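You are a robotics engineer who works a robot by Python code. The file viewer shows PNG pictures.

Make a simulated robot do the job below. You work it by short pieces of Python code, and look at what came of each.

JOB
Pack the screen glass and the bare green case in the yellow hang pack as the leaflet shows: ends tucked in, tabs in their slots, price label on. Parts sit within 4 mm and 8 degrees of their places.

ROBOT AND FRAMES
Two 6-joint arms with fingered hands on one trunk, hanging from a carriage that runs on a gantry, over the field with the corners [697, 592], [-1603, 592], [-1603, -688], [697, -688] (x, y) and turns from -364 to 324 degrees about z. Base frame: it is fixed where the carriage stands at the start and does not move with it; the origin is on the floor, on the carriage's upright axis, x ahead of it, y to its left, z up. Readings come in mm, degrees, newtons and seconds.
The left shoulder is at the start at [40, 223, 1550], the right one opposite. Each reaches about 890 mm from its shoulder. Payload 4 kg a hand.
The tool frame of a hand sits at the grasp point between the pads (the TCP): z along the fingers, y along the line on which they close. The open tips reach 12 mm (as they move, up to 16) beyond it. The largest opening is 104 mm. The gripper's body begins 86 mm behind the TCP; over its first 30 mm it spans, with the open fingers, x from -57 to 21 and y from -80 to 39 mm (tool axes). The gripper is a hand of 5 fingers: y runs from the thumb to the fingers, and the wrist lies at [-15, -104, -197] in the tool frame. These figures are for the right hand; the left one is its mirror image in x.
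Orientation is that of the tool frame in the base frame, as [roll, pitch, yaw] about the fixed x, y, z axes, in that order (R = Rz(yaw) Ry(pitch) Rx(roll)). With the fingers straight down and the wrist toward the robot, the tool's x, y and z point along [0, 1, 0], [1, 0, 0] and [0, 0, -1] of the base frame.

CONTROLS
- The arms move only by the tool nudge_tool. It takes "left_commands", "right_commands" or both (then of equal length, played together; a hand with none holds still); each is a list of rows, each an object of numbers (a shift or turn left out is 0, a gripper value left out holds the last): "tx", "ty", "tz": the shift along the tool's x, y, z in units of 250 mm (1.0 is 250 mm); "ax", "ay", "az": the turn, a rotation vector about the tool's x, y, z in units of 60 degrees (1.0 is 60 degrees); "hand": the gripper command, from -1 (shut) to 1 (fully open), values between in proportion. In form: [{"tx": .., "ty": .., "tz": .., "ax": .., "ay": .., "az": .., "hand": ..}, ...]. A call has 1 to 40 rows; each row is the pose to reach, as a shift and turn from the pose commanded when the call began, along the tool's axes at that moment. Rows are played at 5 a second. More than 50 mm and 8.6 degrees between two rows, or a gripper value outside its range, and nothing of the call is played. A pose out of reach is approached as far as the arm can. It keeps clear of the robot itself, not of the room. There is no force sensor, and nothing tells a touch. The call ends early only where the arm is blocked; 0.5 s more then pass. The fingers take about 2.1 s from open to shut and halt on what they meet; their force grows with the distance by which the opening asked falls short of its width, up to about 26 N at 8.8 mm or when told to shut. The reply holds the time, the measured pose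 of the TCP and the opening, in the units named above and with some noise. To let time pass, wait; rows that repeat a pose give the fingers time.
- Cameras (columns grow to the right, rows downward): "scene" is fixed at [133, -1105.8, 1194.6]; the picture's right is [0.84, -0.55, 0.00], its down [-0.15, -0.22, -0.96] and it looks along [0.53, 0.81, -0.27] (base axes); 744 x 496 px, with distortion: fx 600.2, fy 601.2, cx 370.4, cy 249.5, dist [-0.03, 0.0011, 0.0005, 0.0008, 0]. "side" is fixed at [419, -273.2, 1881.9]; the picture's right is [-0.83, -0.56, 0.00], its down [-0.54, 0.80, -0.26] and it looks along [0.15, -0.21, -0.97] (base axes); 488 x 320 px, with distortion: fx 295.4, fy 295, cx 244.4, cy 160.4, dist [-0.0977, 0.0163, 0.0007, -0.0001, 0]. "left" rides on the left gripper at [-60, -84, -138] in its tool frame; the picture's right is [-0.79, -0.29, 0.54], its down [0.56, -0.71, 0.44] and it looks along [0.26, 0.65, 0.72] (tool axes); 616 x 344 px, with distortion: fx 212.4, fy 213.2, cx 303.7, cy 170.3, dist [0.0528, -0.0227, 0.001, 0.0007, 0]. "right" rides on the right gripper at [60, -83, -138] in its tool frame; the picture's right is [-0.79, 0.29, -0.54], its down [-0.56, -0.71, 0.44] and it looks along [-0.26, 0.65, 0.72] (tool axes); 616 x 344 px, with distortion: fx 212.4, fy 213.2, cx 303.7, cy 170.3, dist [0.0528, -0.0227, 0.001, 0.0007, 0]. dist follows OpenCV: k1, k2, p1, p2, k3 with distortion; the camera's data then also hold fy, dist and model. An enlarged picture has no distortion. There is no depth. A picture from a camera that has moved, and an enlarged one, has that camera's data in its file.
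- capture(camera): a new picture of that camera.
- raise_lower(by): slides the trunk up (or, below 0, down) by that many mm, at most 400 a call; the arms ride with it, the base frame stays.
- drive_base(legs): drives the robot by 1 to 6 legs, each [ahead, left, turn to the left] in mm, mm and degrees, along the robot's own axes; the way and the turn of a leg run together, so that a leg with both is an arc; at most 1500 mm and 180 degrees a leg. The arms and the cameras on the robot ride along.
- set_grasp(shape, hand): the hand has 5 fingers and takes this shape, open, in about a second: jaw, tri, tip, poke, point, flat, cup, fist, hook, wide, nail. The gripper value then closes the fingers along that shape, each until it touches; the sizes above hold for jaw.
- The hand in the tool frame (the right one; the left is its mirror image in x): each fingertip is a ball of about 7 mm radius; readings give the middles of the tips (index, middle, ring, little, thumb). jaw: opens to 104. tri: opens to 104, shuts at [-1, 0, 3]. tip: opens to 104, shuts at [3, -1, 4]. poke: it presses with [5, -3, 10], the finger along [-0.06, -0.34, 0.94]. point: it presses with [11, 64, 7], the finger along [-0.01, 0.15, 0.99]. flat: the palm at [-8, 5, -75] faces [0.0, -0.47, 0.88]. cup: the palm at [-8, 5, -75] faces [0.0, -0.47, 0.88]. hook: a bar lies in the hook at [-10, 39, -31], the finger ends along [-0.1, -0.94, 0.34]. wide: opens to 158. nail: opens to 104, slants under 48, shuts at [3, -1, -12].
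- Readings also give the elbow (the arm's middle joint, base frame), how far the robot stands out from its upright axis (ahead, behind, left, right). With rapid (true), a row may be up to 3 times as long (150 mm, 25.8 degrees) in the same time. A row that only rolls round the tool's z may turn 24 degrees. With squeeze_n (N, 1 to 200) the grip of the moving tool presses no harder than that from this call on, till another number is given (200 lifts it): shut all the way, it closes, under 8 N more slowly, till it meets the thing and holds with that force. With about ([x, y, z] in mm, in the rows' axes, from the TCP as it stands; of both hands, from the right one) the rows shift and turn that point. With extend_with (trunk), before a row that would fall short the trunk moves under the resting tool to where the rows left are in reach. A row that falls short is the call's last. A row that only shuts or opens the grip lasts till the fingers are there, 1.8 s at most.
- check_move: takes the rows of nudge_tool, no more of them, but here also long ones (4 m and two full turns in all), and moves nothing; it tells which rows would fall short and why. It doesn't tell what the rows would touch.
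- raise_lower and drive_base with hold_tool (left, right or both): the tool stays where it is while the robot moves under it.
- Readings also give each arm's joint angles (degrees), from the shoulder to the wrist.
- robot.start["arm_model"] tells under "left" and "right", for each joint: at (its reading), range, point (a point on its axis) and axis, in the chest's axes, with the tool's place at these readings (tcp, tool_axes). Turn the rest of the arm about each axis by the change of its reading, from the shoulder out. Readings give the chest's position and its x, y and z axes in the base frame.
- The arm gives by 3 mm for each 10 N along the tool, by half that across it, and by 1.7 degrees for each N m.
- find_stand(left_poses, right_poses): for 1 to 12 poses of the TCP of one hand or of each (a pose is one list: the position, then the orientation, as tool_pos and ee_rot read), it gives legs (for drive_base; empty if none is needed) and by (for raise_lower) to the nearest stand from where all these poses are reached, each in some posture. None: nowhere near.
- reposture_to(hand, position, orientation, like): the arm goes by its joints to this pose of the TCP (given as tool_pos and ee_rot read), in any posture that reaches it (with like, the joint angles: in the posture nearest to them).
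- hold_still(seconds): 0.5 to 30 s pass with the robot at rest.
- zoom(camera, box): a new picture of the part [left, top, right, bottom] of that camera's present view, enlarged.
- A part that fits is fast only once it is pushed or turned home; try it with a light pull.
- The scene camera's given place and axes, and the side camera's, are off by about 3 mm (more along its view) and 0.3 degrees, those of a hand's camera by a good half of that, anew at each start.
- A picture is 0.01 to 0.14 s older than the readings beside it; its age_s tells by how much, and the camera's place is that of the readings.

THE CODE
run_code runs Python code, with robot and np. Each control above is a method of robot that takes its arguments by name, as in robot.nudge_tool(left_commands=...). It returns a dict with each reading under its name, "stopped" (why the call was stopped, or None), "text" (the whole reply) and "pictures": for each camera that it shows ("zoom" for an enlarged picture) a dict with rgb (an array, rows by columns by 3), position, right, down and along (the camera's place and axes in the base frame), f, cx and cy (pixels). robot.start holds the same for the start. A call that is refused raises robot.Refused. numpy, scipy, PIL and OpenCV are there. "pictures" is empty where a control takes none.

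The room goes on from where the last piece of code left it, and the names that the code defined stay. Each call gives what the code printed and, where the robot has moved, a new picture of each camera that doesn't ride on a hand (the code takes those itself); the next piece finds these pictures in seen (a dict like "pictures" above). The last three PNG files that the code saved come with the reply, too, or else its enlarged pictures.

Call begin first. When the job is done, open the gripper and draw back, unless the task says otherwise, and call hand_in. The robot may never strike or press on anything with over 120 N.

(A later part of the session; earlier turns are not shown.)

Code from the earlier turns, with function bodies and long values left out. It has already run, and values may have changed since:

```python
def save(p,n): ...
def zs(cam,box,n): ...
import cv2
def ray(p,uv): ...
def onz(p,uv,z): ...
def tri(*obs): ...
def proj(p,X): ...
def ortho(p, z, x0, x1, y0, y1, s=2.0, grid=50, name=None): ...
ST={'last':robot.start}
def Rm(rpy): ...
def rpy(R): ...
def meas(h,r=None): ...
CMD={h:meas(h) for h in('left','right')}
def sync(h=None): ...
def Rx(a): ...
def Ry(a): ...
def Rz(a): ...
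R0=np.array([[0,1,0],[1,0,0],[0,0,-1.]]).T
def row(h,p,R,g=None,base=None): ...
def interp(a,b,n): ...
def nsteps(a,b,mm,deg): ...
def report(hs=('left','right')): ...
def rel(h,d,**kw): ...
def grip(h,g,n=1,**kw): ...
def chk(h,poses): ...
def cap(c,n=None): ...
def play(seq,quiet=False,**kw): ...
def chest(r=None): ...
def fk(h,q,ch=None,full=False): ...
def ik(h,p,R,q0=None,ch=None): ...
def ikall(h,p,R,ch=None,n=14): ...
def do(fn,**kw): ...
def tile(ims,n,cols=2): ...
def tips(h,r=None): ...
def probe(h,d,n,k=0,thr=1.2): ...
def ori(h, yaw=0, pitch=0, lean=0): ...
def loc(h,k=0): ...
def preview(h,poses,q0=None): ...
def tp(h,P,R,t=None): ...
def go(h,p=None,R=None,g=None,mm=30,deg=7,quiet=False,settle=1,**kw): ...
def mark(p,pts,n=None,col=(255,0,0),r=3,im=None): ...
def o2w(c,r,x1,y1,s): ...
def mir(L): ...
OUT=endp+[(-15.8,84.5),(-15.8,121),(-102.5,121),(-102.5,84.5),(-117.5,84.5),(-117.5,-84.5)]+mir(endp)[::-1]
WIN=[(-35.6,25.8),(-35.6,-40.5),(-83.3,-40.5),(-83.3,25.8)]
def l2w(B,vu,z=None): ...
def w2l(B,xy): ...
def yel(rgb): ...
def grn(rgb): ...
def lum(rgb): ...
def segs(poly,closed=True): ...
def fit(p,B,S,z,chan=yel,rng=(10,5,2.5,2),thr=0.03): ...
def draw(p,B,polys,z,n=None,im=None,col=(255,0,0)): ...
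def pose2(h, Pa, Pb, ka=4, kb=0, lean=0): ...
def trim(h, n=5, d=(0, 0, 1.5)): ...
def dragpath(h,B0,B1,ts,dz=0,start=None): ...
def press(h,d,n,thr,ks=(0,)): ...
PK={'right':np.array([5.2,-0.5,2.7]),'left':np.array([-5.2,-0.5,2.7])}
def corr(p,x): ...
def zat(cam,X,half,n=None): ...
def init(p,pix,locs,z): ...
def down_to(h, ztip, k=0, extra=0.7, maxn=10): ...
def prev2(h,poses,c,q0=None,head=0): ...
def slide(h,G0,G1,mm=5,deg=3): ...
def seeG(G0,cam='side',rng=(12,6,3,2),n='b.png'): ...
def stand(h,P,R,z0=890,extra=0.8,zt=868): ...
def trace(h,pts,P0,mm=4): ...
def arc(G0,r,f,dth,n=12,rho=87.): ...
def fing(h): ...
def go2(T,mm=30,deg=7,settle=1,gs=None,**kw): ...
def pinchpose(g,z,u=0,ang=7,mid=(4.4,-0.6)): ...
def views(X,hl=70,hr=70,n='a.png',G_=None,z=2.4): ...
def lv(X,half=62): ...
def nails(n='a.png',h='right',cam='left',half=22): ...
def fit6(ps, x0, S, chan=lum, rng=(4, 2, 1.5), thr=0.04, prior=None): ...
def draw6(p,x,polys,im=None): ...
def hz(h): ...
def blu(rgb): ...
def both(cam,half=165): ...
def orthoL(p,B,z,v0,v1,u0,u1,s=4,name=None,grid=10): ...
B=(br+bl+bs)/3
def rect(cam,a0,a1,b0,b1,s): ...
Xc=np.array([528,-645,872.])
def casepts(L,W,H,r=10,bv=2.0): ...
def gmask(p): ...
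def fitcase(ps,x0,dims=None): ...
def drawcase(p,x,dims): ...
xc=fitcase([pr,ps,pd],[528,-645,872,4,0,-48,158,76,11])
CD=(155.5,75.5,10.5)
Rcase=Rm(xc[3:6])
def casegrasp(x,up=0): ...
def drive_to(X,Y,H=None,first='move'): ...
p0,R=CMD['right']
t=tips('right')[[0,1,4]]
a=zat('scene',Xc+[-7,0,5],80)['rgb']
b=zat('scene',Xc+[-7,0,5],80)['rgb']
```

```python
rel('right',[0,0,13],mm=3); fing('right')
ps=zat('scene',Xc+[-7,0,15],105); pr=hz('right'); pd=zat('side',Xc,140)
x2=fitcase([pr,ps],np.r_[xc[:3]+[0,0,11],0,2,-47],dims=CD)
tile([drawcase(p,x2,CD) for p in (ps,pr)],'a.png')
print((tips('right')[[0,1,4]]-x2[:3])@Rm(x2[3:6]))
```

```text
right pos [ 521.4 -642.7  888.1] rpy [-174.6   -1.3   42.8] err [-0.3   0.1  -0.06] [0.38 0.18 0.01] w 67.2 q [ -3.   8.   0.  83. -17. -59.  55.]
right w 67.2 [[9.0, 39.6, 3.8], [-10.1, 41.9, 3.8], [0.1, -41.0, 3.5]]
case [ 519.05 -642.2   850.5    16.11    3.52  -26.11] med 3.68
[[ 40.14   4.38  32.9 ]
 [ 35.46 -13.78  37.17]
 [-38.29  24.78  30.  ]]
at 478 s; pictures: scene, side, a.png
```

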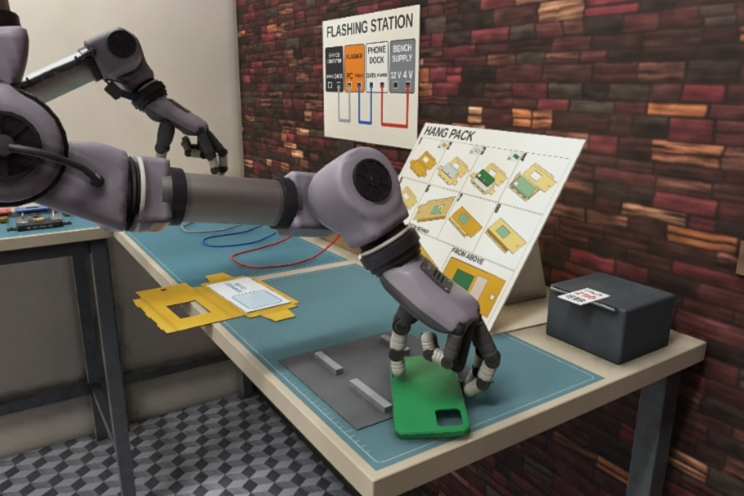

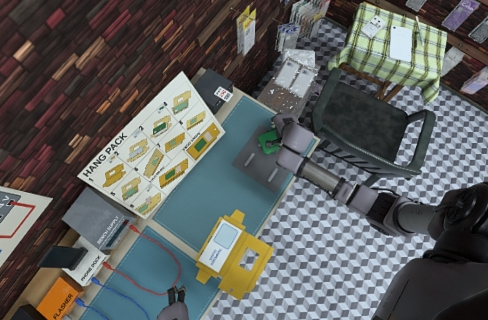

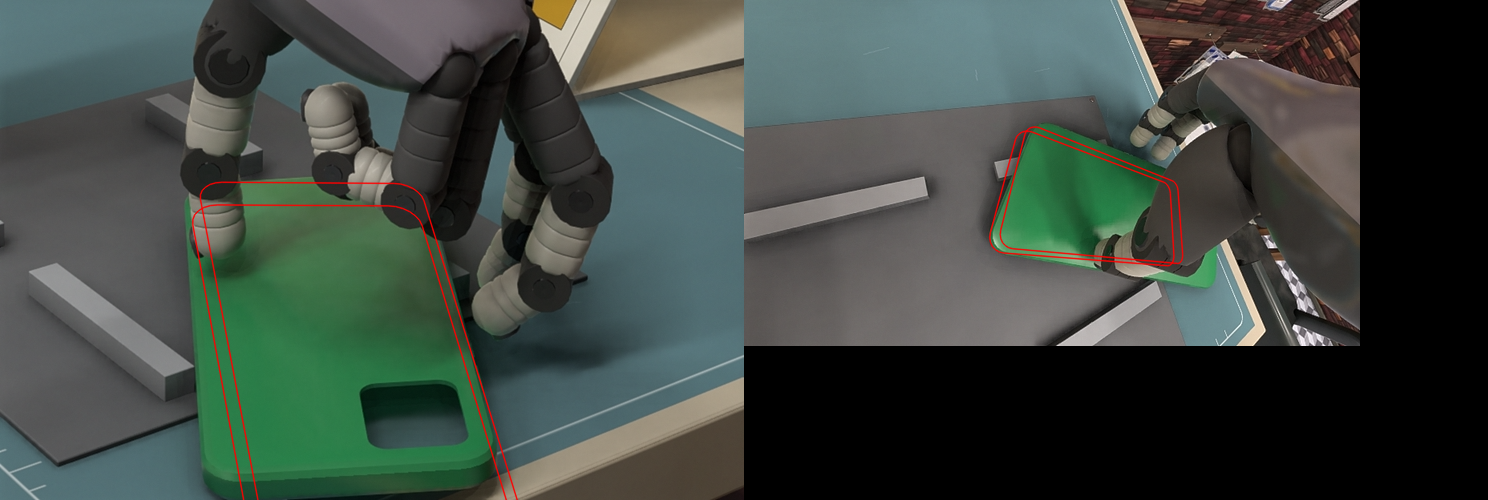

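```python
rel('right',[0,0,25],mm=8,quiet=True)
grip('right',0.8,quiet=True,squeeze_n=200)
go('right',[440,-720,1040],ori('right',0,0),quiet=True)
pr=zat('right',Xc,200); ps=zat('scene',Xc,105); pd=zat('side',Xc,140)
xc=fitcase([pr,ps,pd],[515,-642,871,4,0,-29],dims=CD)
tile([drawcase(p,xc,CD) for p in (pr,ps,pd)],'a.png')
Q=casepts(*CD)@Rm(xc[3:6]).T+xc[:3]; print(Q[[3,10,17,24]])
```

```text
case [ 509.41 -642.24  871.31    2.09   -4.07  -33.32] med 0.29
[[ 578.98 -598.93  871.22]
 [ 521.87 -561.4   866.35]
 [ 440.68 -685.63  860.93]
 [ 497.79 -723.16  865.8 ]]
at 482 s; pictures: scene, side, a.png
```

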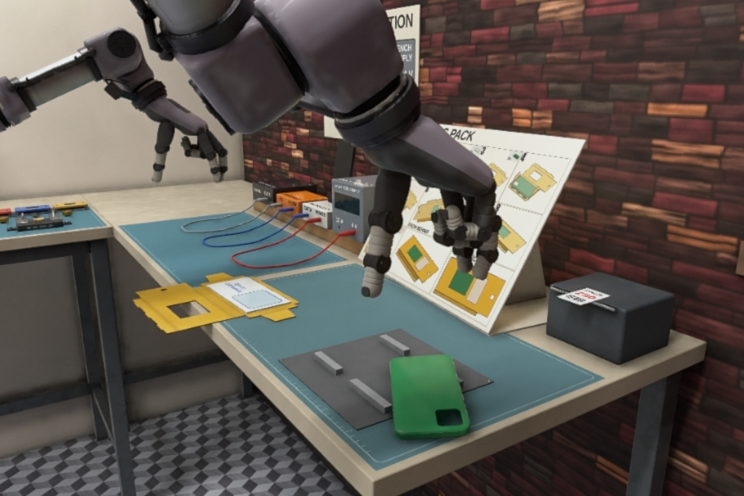

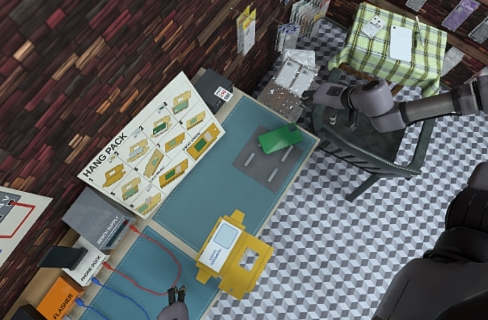

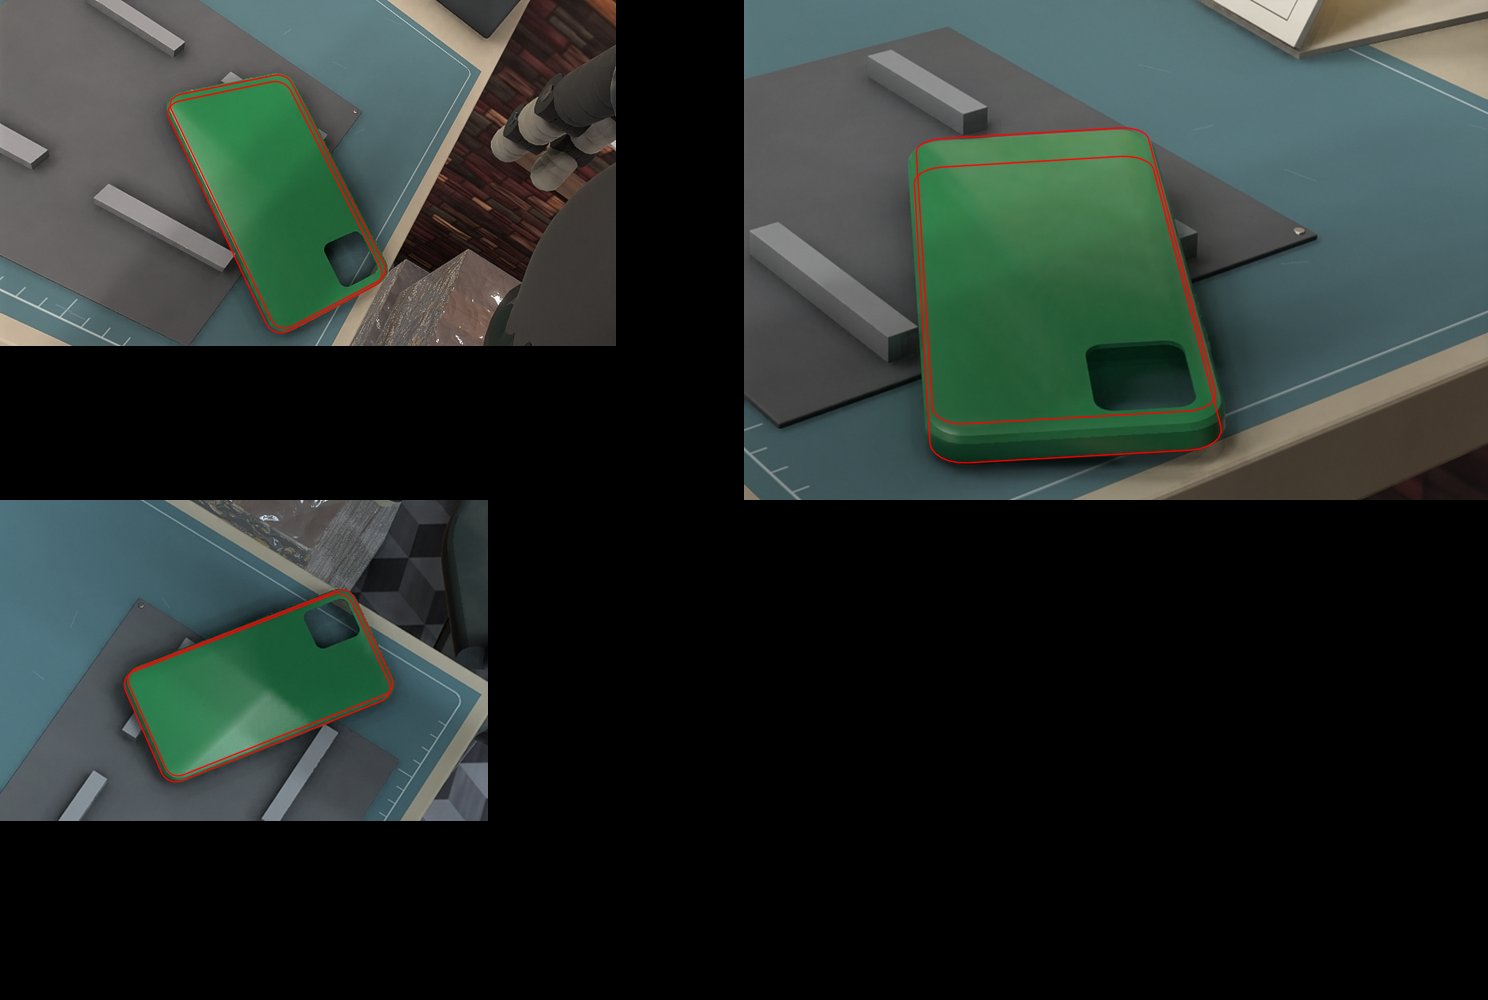

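```python
do('set_grasp',shape='poke',hand='right')
RR=ori('right',15,20)
C2=np.array([xc[0],xc[1],xc[5]])
P0=l2w(C2,(50,58)); print(P0)
if preview('right',[tp('right',np.r_[P0,900],RR,PK['right']),tp('right',np.r_[P0+[-30,10],880],RR,PK['right'])]):
    go('right',*tp('right',np.r_[P0,910],RR,PK['right']),quiet=True)
    go('right',*tp('right',np.r_[P0,879.5],RR,PK['right']),mm=8); print(tips('right')[0],loc('right'))
    a=zat('scene',[530,-620,875],100)['rgb']
    rel('right',[-14,7,0],mm=3); print(tips('right')[0])
    b=zat('scene',[530,-620,875],100)['rgb']
    tile([a,b],'a.png')
```

```text
[ 583.05 -621.23]
  -> [ -4.  22.   0.  84.  55. -28. -39.] err 0.0 minq2 22
  -> [ -8.  21.   0.  85.  56. -25. -42.] err 0.0 minq2 21
right pos [ 584.2 -626.8  882.9] rpy [159.9  -0.1 104.9] err [ 0.24 -0.43  0.69] [ 0.12 -0.07 -0.1 ] w 0.0 q [ -2.  21.   0.  79.  59. -27. -45.]
[ 584.34 -621.17  880.61] [5.4 0.7 2.7]
right pos [ 570.5 -618.8  881.8] rpy [159.9  -0.2 104.9] err [ 0.54  0.57 -0.41] [ 0.22 -0.05 -0.1 ] w 0.0 q [ -5.  20.   0.  82.  57. -26. -43.]
[ 570.64 -613.17  879.52]
at 489 s; pictures: scene, side, a.png
```

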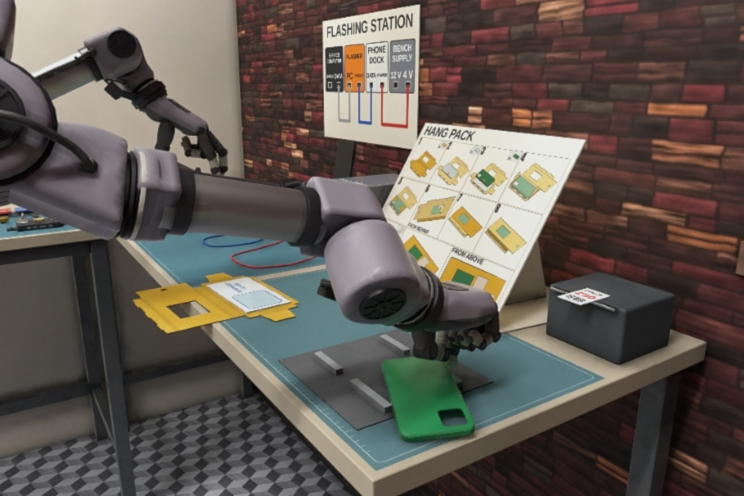

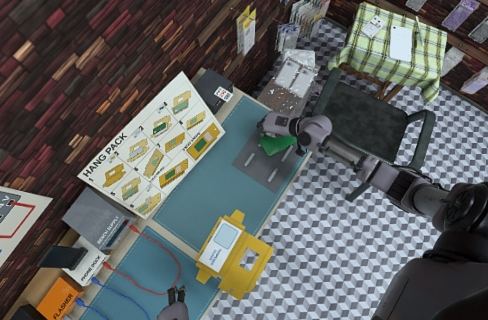

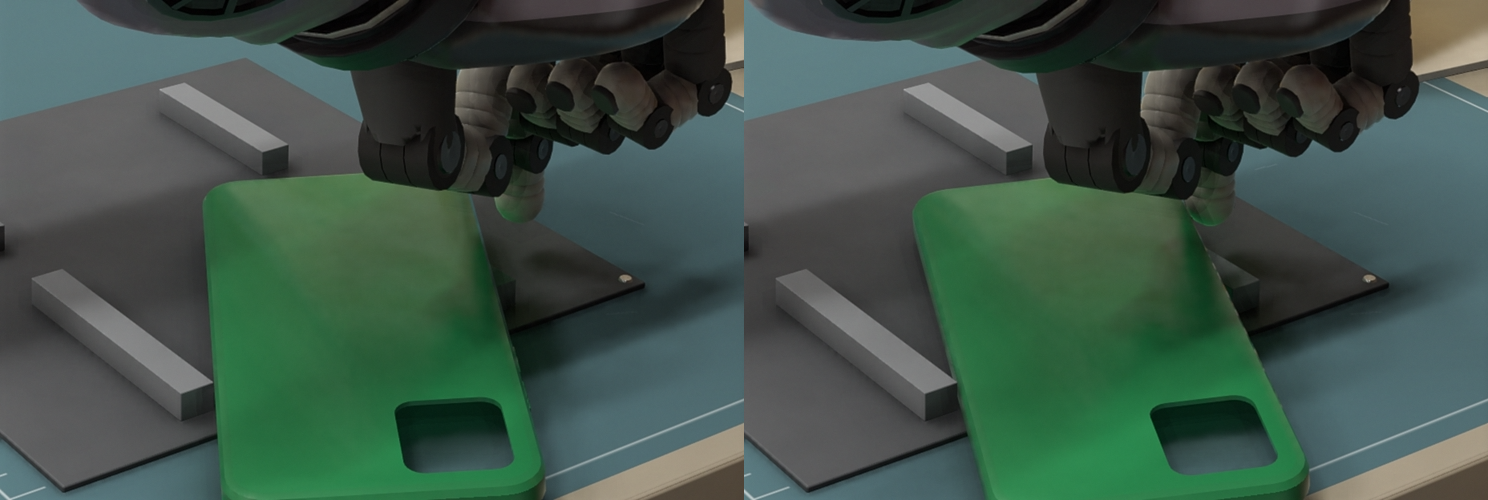

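```python
rel('right',[-16,4,0],mm=3); print(tips('right')[0])
a=zat('scene',[520,-630,875],110)['rgb']
rel('right',[3,0,25],mm=8,quiet=True)
go('right',[440,-720,1040],ori('right',0,0),quiet=True)
pr=zat('right',Xc,220); ps=zat('scene',Xc+[-15,0,0],115); pd=zat('side',Xc,150)
xc=fitcase([pr,ps,pd],[503,-635,868,1,0,-15],dims=CD)
tile([drawcase(p,xc,CD) for p in (pr,ps,pd)]+[a],'a.png')
Q=casepts(*CD)@Rm(xc[3:6]).T+xc[:3]; print(Q[[3,10,17,24]])
```

```text
right pos [ 554.  -615.8  880.8] rpy [159.9  -0.2 105. ] err [ 0.04 -0.43 -1.41] [ 0.22 -0.04 -0.  ] w 0.0 q [ -8.  21.   0.  85.  56. -25. -42.]
[ 554.13 -610.17  878.52]
case [ 502.25 -646.91  866.99   -0.62   -0.13  -12.19] med 0.52
[[ 551.41 -581.62  861.02]
 [ 484.44 -567.16  860.86]
 [ 453.09 -712.32  862.47]
 [ 520.06 -726.78  862.63]]
at 495 s; pictures: scene, side, a.png
```

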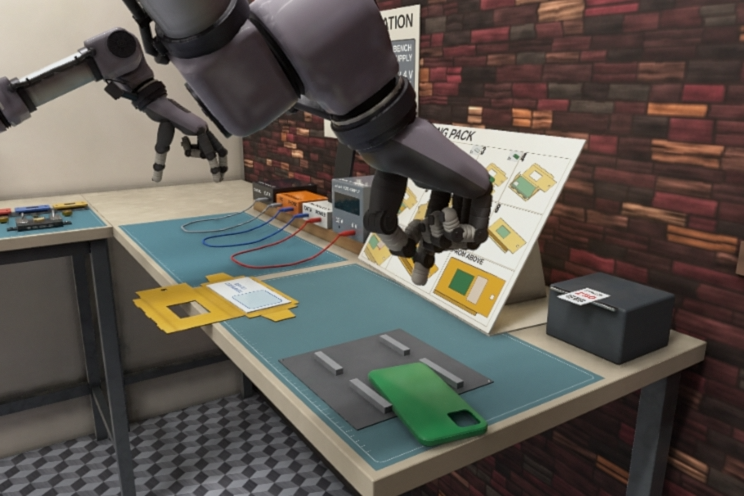

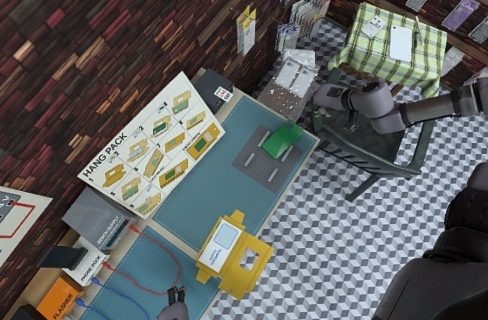

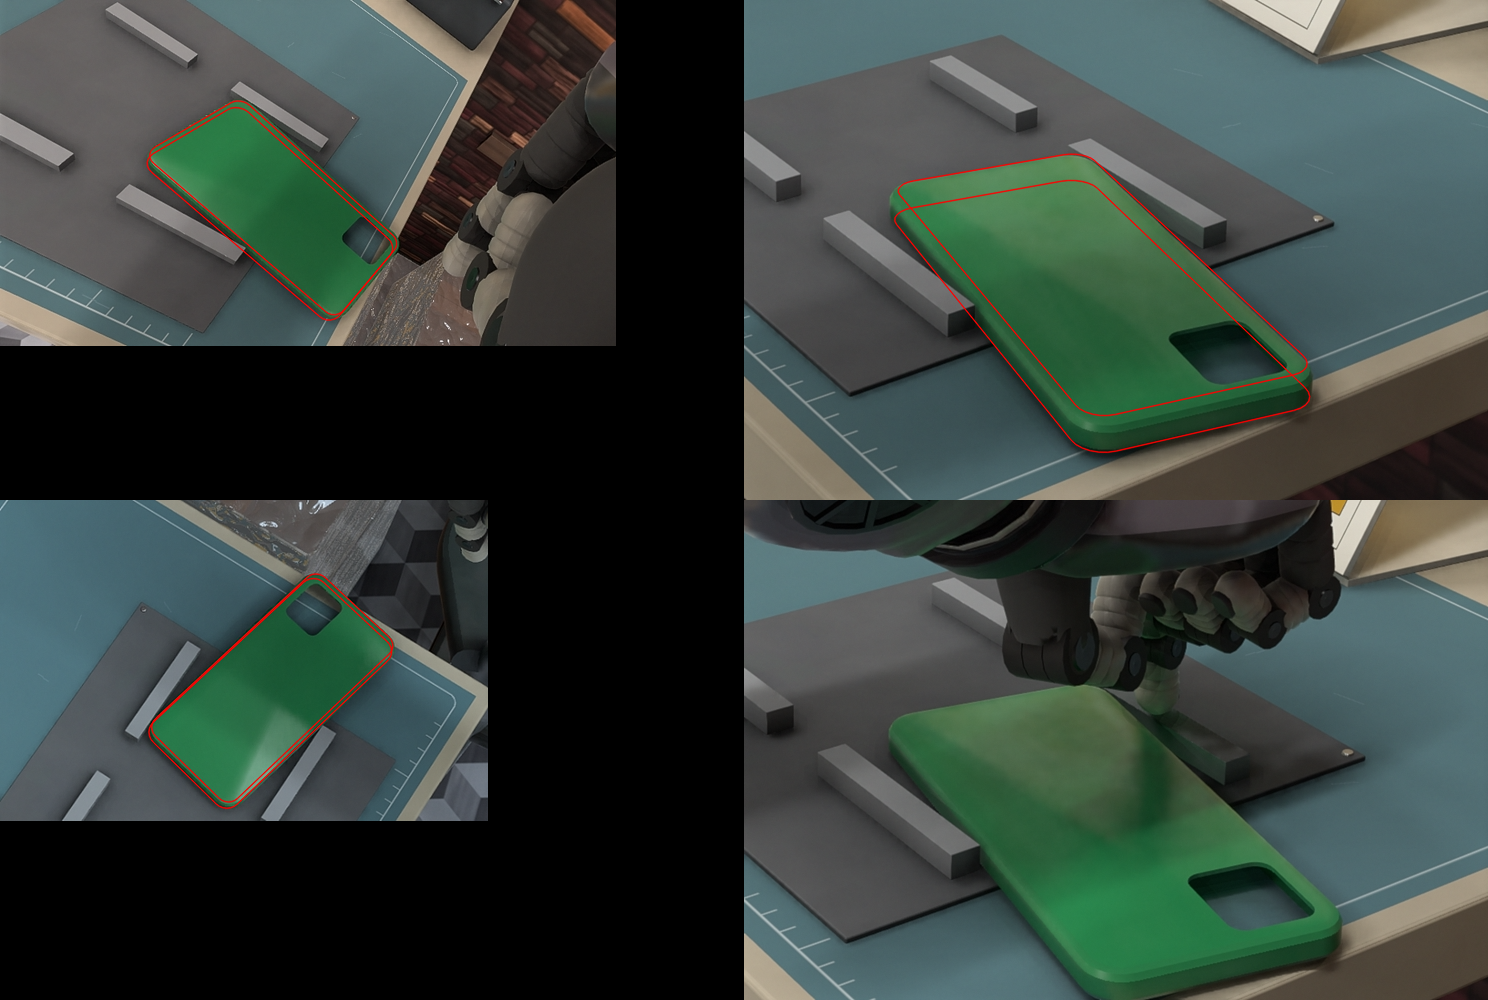

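```python
do('set_grasp',shape='tri',hand='right'); grip('right',0.75,quiet=True)
C2=np.array([xc[0],xc[1],xc[5]]); Pg=l2w(C2,(0,-23)); Rg=Rz(C2[2])@R0@Rx(-0.4)
if preview('right',[(np.r_[Pg,930],Rg),(np.r_[Pg,872],Rg)]):
    go('right',np.r_[Pg,930],Rg,quiet=True); go('right',np.r_[Pg,890],Rg,mm=10)
    t=tips('right')[[0,1,4]]; print(w2l(C2,t),t[:,2])
    go('right',np.r_[Pg,877],Rg,mm=5,quiet=True)
    down_to('right',868.6,k=[0,1,4],extra=0.5,maxn=6)
    t=tips('right')[[0,1,4]]; print(w2l(C2,t),t[:,2])
    a=zat('scene',np.r_[Pg,875],80)['rgb']
    grip('right',0.56,quiet=True,squeeze_n=8); fing('right')
    grip('right',0.3,n=3); fing('right')
    b=zat('scene',np.r_[Pg,875],80)['rgb']
    tile([a,b],'a.png')
```

```text
-> [-14.  22.   0.  99.   9. -49.  21.] err 0.0 minq2 22
  -> [-11.  18.   0.  87.   8. -40.  17.] err 0.0 minq2 18
right pos [ 497.9 -670.   890.3] rpy [179.8  -0.4  77.8] err [ 0.5  -0.61  0.3 ] [ 0.43  0.11 -0.01] w 89.5 q [-12.  19.   0.  91.   9. -43.  18.]
[[ 53.63 -12.98]
 [ 53.13 -33.58]
 [-52.57 -24.05]] [887.26 886.61 887.11]
down: cmd [ 497.4  -669.39  871.74] err [ 0.   -0.61 -0.64] tips z [868.06 867.41 867.91] steps 1
[[ 53.14 -13.09]
 [ 52.64 -33.68]
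 [-53.06 -24.16]] [868.06 867.41 867.91]
right w 81.2 [[10.6, 48.5, 4.5], [-10.0, 48.2, 4.5], [0.1, -48.0, 3.3]]
right pos [ 497.4 -670.   871.2] rpy [179.8  -0.4  77.9] err [ 0.   -0.61 -0.54] [0.43 0.11 0.09] w 74.2 q [-11.  18.   0.  87.   8. -40.  17.]
right w 74.2 [[10.4, 44.3, 5.7], [-9.8, 43.7, 4.0], [-0.3, -42.7, 2.8]]
at 505 s; pictures: scene, side, a.png
```

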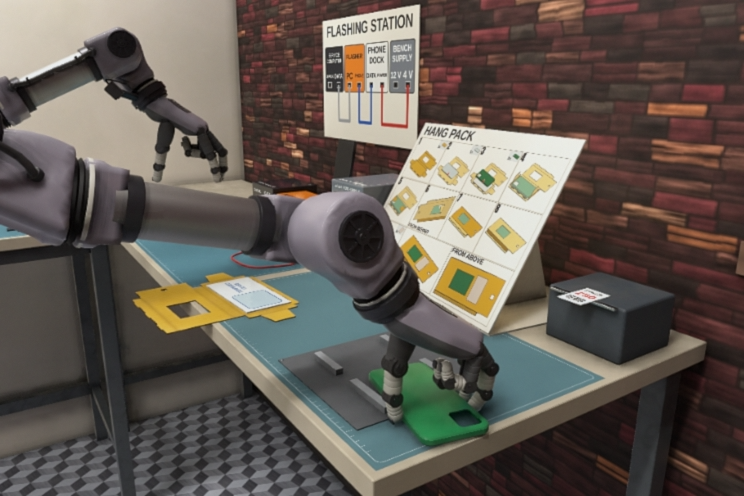

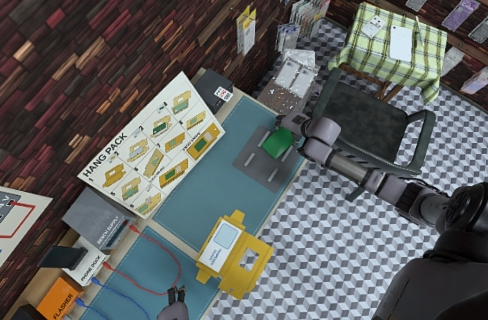

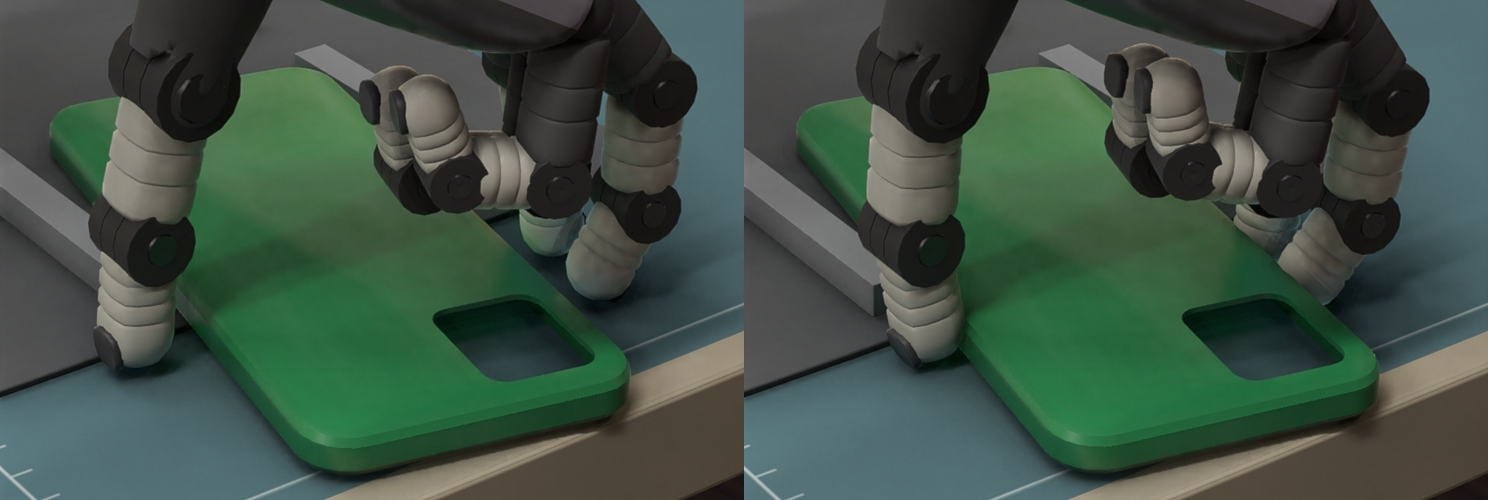

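```python
rel('right',[0,0,15],mm=3); fing('right')
a=zat('scene',np.r_[Pg,885],90)['rgb']; h0=hz('right')
do('hold_still',seconds=5); fing('right')
b=zat('scene',np.r_[Pg,885],90)['rgb']; h1=hz('right')
tile([a,b,h0['rgb'],h1['rgb']],'a.png')
```

```text
right pos [ 497.8 -671.1  887.4] rpy [179.9  -0.4  77.8] err [ 0.4  -1.71  0.66] [ 0.45  0.21 -0.01] w 73.6 q [-12.  19.   0.  90.   9. -42.  18.]
right w 73.6 [[10.2, 44.8, 4.7], [-9.8, 43.7, 4.0], [-0.3, -42.7, 2.8]]
right w 73.6 [[10.2, 44.8, 4.7], [-9.8, 43.7, 4.0], [-0.3, -42.7, 2.8]]
at 511 s; pictures: scene, side, a.png
```

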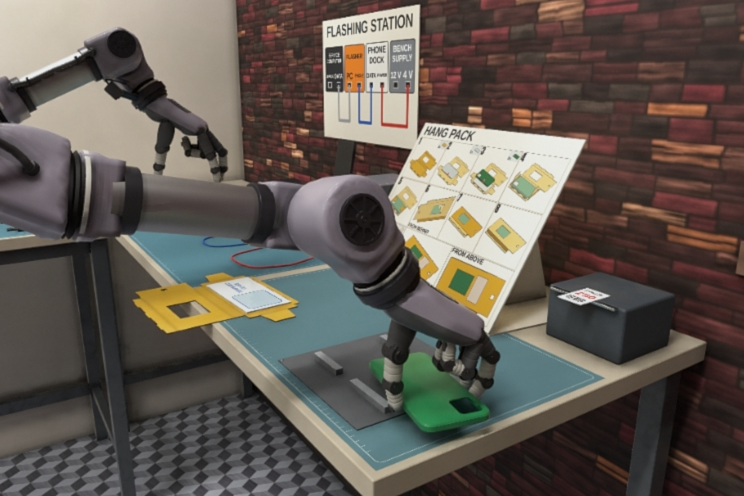

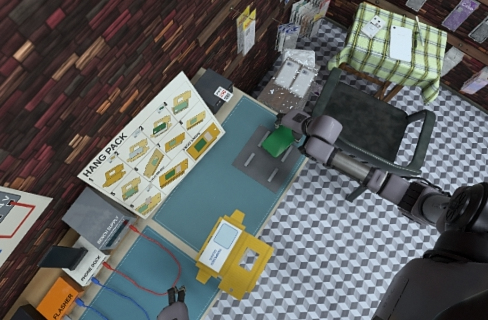

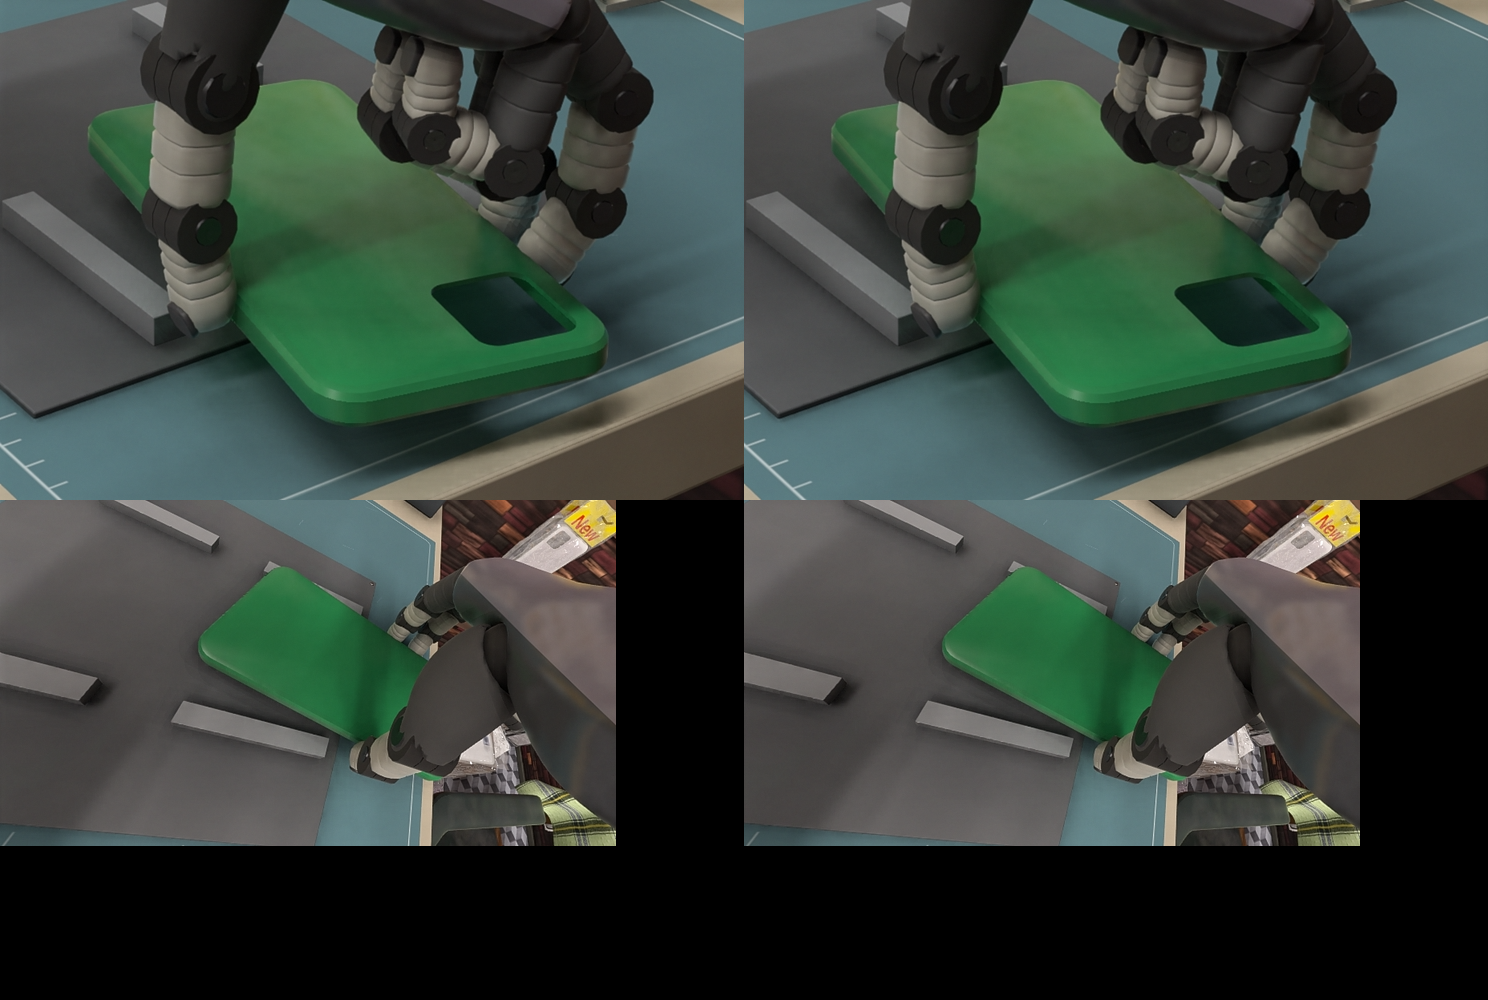

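```python
rel('right',[0,0,15],mm=6,quiet=True)
Rg=Rz(B[2])@R0@Rx(-0.4)
go('right',[478,-520,902],Rg,mm=15,quiet=True); fing('right')
drive_to(92,20); fing('right'); report()
go('right',np.r_[l2w(B,(43.5,-23)),892],Rg,mm=8)
go('left',[480,130,1000],ori('left',55,10))
def gmask(p):
    h=cv2.cvtColor(p['rgb'],cv2.COLOR_RGB2HSV); m=((h[...,0]>45)&(h[...,0]<80)&(h[...,1]>80)&(h[...,2]>20)).astype(np.uint8)
    m=cv2.morphologyEx(m,cv2.MORPH_OPEN,np.ones((3,3),np.uint8))
    n,lab,st,_=cv2.connectedComponentsWithStats(m); keep=[i for i in range(1,n) if st[i,4]>150]; return np.isin(lab,keep)
X=l2w(B,(43,0),885)
pl=zat('left',X,170); ps=zat('scene',X,110); pr=hz('right')
x2=fitcase([pl,ps],np.r_[l2w(B,(43.5,0)),888,0,0,4],dims=CD)
Bl=fit(pl,B,segs(OUT)+segs(WIN),862,rng=(4,2.5,2)); Br=fit(pr,B,segs(OUT)+segs(WIN),862,rng=(4,2.5,2))
print(w2l(Bl,x2),w2l(Br,x2))
tile([drawcase(p,x2,CD) for p in (pl,pr,ps)],'a.png')
```

```text
right w 73.6 [[10.2, 44.8, 4.7], [-9.8, 43.7, 4.0], [-0.3, -42.7, 2.8]]
base [93.8, 20.7, -0.1] chest [92.1, 20.4, 1489.4]
right w 73.4 [[10.2, 44.8, 4.7], [-9.8, 43.7, 4.0], [-0.4, -43.5, 2.8]]
left pos [ 441.3  245.4 1040.6] rpy [-179.9    0.    59.8] err [0. 0. 0.] [0. 0. 0.] w 94.5 q [-18.   3.   0. 132.  19. -81. -26.]
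right pos [ 479.3 -244.2  902.8] rpy [179.9  -0.2  93.7] err [0. 0. 0.] [0. 0. 0.] w 73.4 q [-16.   0.   0. 103.   3. -50.  -5.]
right pos [ 473.  -231.4  893. ] rpy [179.4   0.1  94.2] err [-0.72  0.6   1.  ] [-0.09 -0.21  0.16] w 72.5 q [-16.  -2.   0. 101.   2. -47.  -6.]
left pos [ 482.   130.5 1000. ] rpy [169.8  -0.1  34.8] err [2.  0.5 0. ] [-0.11 -0.2  -0.2 ] w 94.5 q [-10. -10.   0. 118.  29. -82. -57.]
case [ 472.78 -208.09  889.13   -0.3    -2.88    4.76] med 1.03
fit [ 428.28 -214.23    4.03] n 240 of 456 med 0.55
fit [ 429.97 -212.22    3.99] n 159 of 456 med 0.21
[44.83  3.  ] [42.99  1.13]
at 520 s; pictures: scene, side, a.png
```

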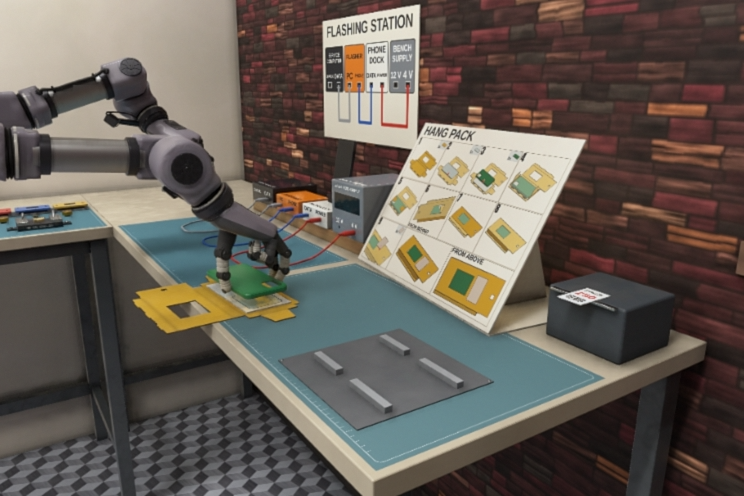

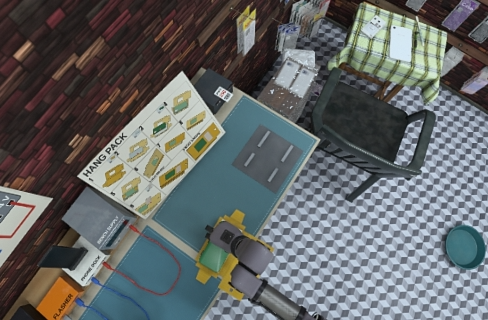

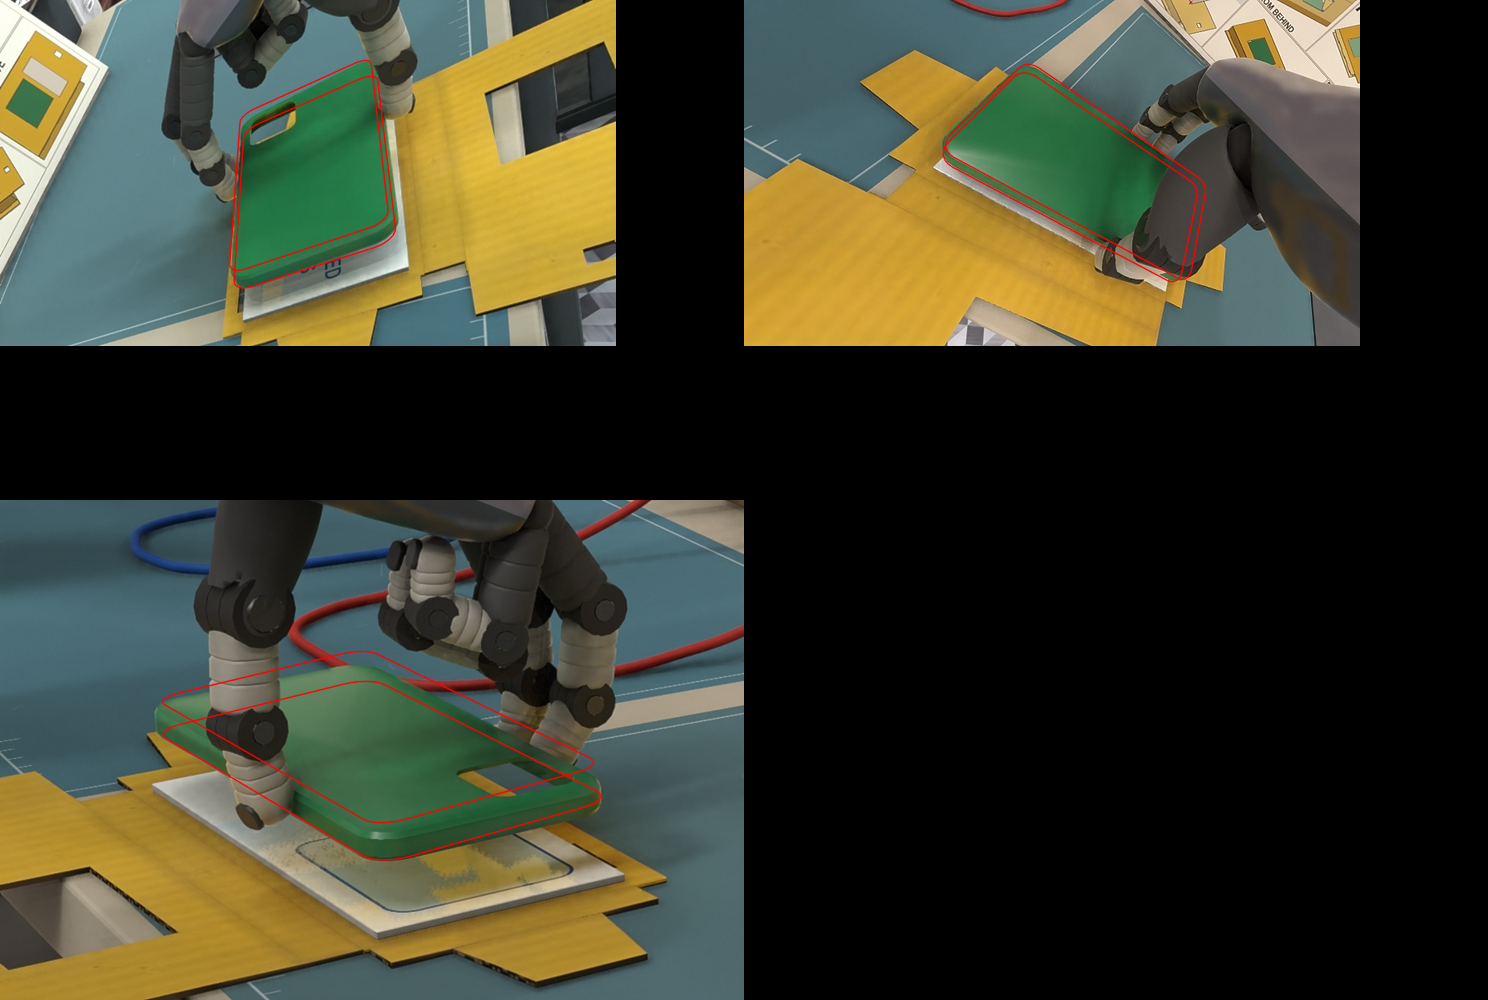

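```python
rel('right',[0,-1.5,-14],mm=5)
X=l2w(B,(43,0),872)
pl=zat('left',X,150); ps=zat('scene',X,110); pr=hz('right')
Bl=fit(pl,B,segs(OUT)+segs(WIN),862,rng=(4,2.5,2)); Br=fit(pr,B,segs(OUT)+segs(WIN),862,rng=(4,2.5,2))
x2=fitcase([pl,pr],np.r_[l2w(B,(43.5,0)),874,0,0,4],dims=CD)
print(w2l(Bl,x2),w2l(Br,x2))
tile([drawcase(p,x2,CD) for p in (pl,pr,ps)],'a.png')
```

```text
right pos [ 474.  -232.9  878.9] rpy [179.3   0.   94.2] err [0.28 0.6  0.9 ] [ 0.02 -0.3   0.16] w 72.5 q [-16.  -2.   0.  98.   2. -45.  -6.]
fit [ 428.19 -213.81    4.  ] n 211 of 456 med 0.27
fit [ 429.28 -211.77    3.98] n 176 of 456 med 0.35
case [ 474.19 -207.82  877.47    0.11   -3.17    5.03] med 1.75
[46.31  2.76] [45.07  0.81]
at 521 s; pictures: scene, side, a.png
```

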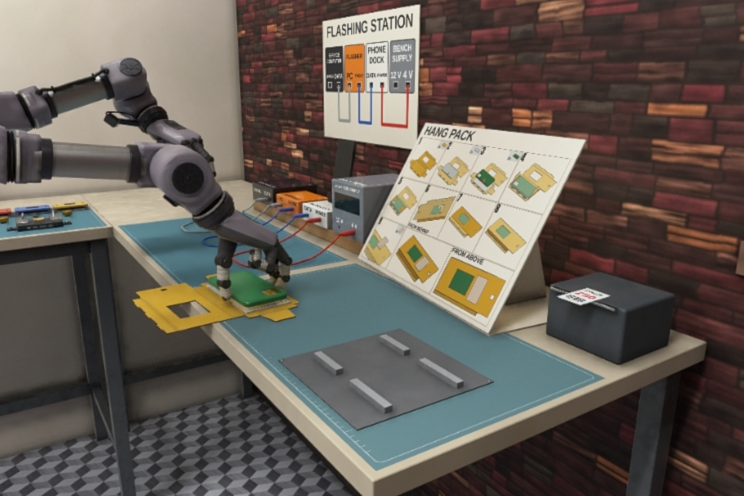

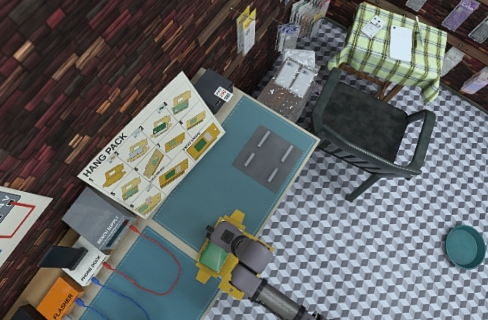

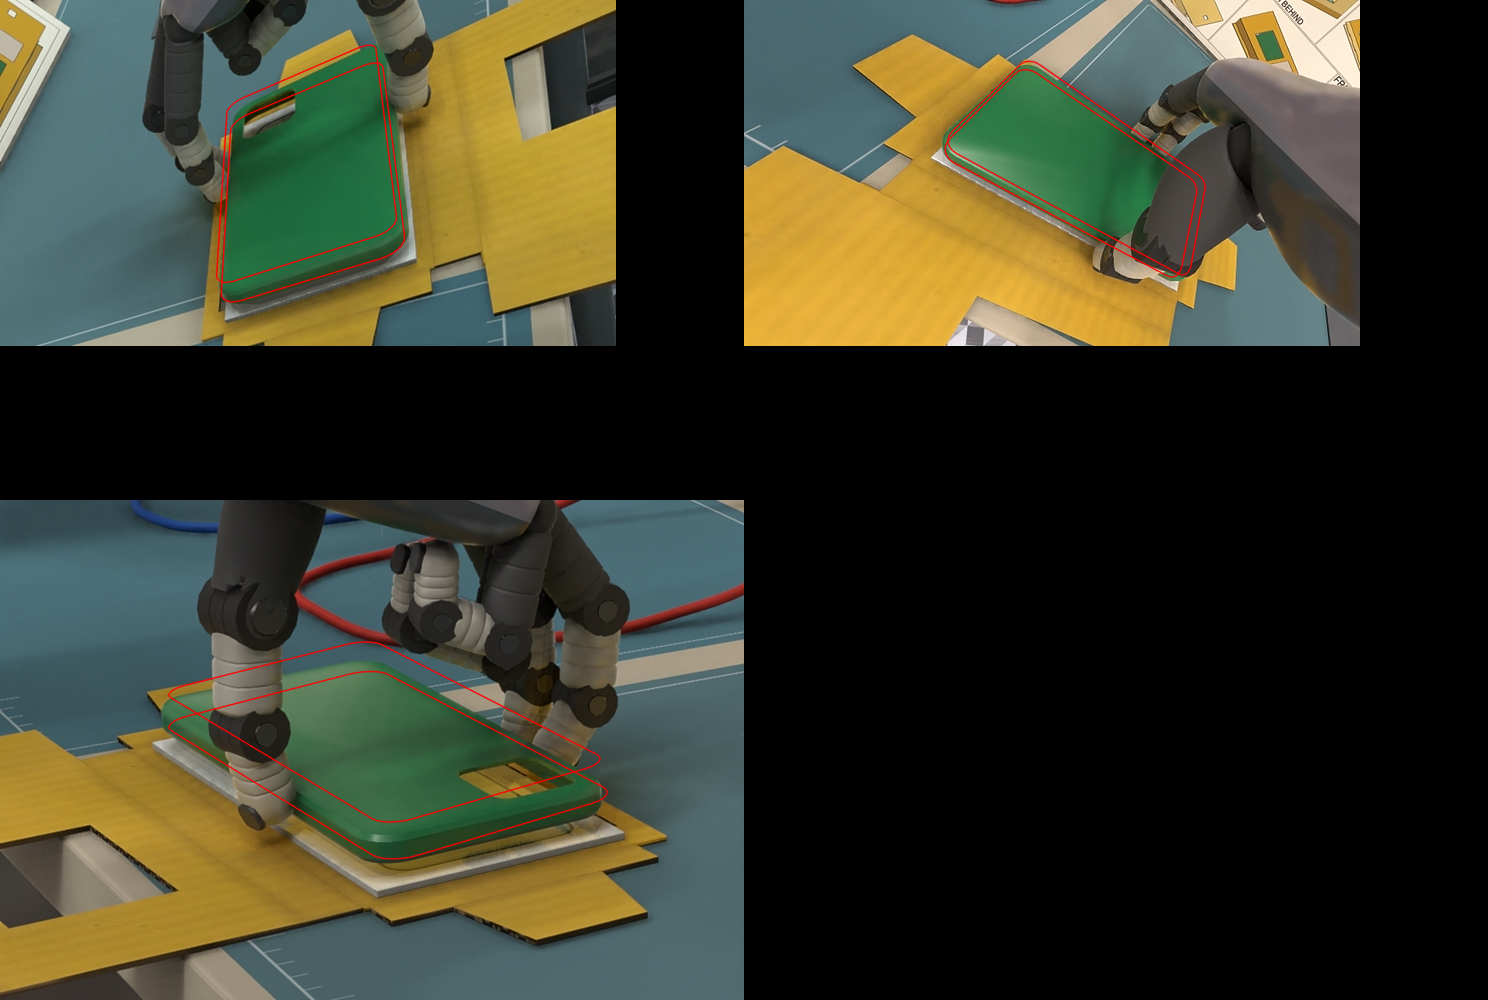

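```python
rel('right',[0.2,0.6,-3.6],mm=1.5)
a=zat('scene',X,110)['rgb']
p0,R=CMD['right']
play({'right':[(p0,R,0.45),(p0+[0,0,0.5],R,0.55),(p0+[0,0,1],R,0.7),(p0+[0,0,1],R,0.7)]},squeeze_n=200); fing('right')
rel('right',[0,0,35],mm=8,quiet=True)
b=zat('scene',X,110)['rgb']
go('right',[480,-330,1000],ori('right',10,0))
pr=zat('right',l2w(B,(25,0),863),175); pl=zat('left',l2w(B,(25,0),863),175); pd=zat('side',l2w(B,(25,0),863),175)
Br=fit(pr,B,segs(OUT)+segs(WIN),862,rng=(4,2.5,2));Bl=fit(pl,B,segs(OUT)+segs(WIN),862,rng=(4,2.5,2));Bd=fit(pd,B,segs(OUT)+segs(WIN),862,rng=(4,2.5,2))
tile([a,b],'b.png')
tile([orthoL(pd,Bd,866,-15,105,-110,110,s=4),orthoL(pr,Br,864.4,-15,105,-110,110,s=4)],'a.png',cols=1)
```

```text
right pos [ 473.9 -231.8  875.2] rpy [179.4   0.   94.2] err [-0.02  1.1   0.8 ] [ 0.01 -0.2   0.16] w 73.7 q [-16.  -2.   0.  98.   2. -44.  -6.]
right pos [ 474.6 -232.4  875. ] rpy [179.4   0.   94.2] err [ 0.68  0.5  -0.4 ] [ 0.01 -0.2   0.16] w 88.0 q [-16.  -2.   0.  98.   2. -44.  -6.]
right w 88.0 [[10.2, 51.5, 4.1], [-9.8, 51.3, 3.9], [-0.4, -52.3, 3.4]]
right pos [ 478.7 -329.3 1002.9] rpy [-179.9    0.    99.9] err [-1.3  0.7  2.9] [-0.02  0.1  -0.1 ] w 88.0 q [-19.  26.   0. 119.  23. -60.   3.]
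fit [ 427.11 -212.33    4.09] n 240 of 456 med 0.21
fit [ 426.79 -210.69    3.93] n 317 of 456 med 0.56
fit [ 428.65 -213.14    3.98] n 312 of 456 med 0.34
at 527 s; pictures: scene, side, b.png, a.png
```

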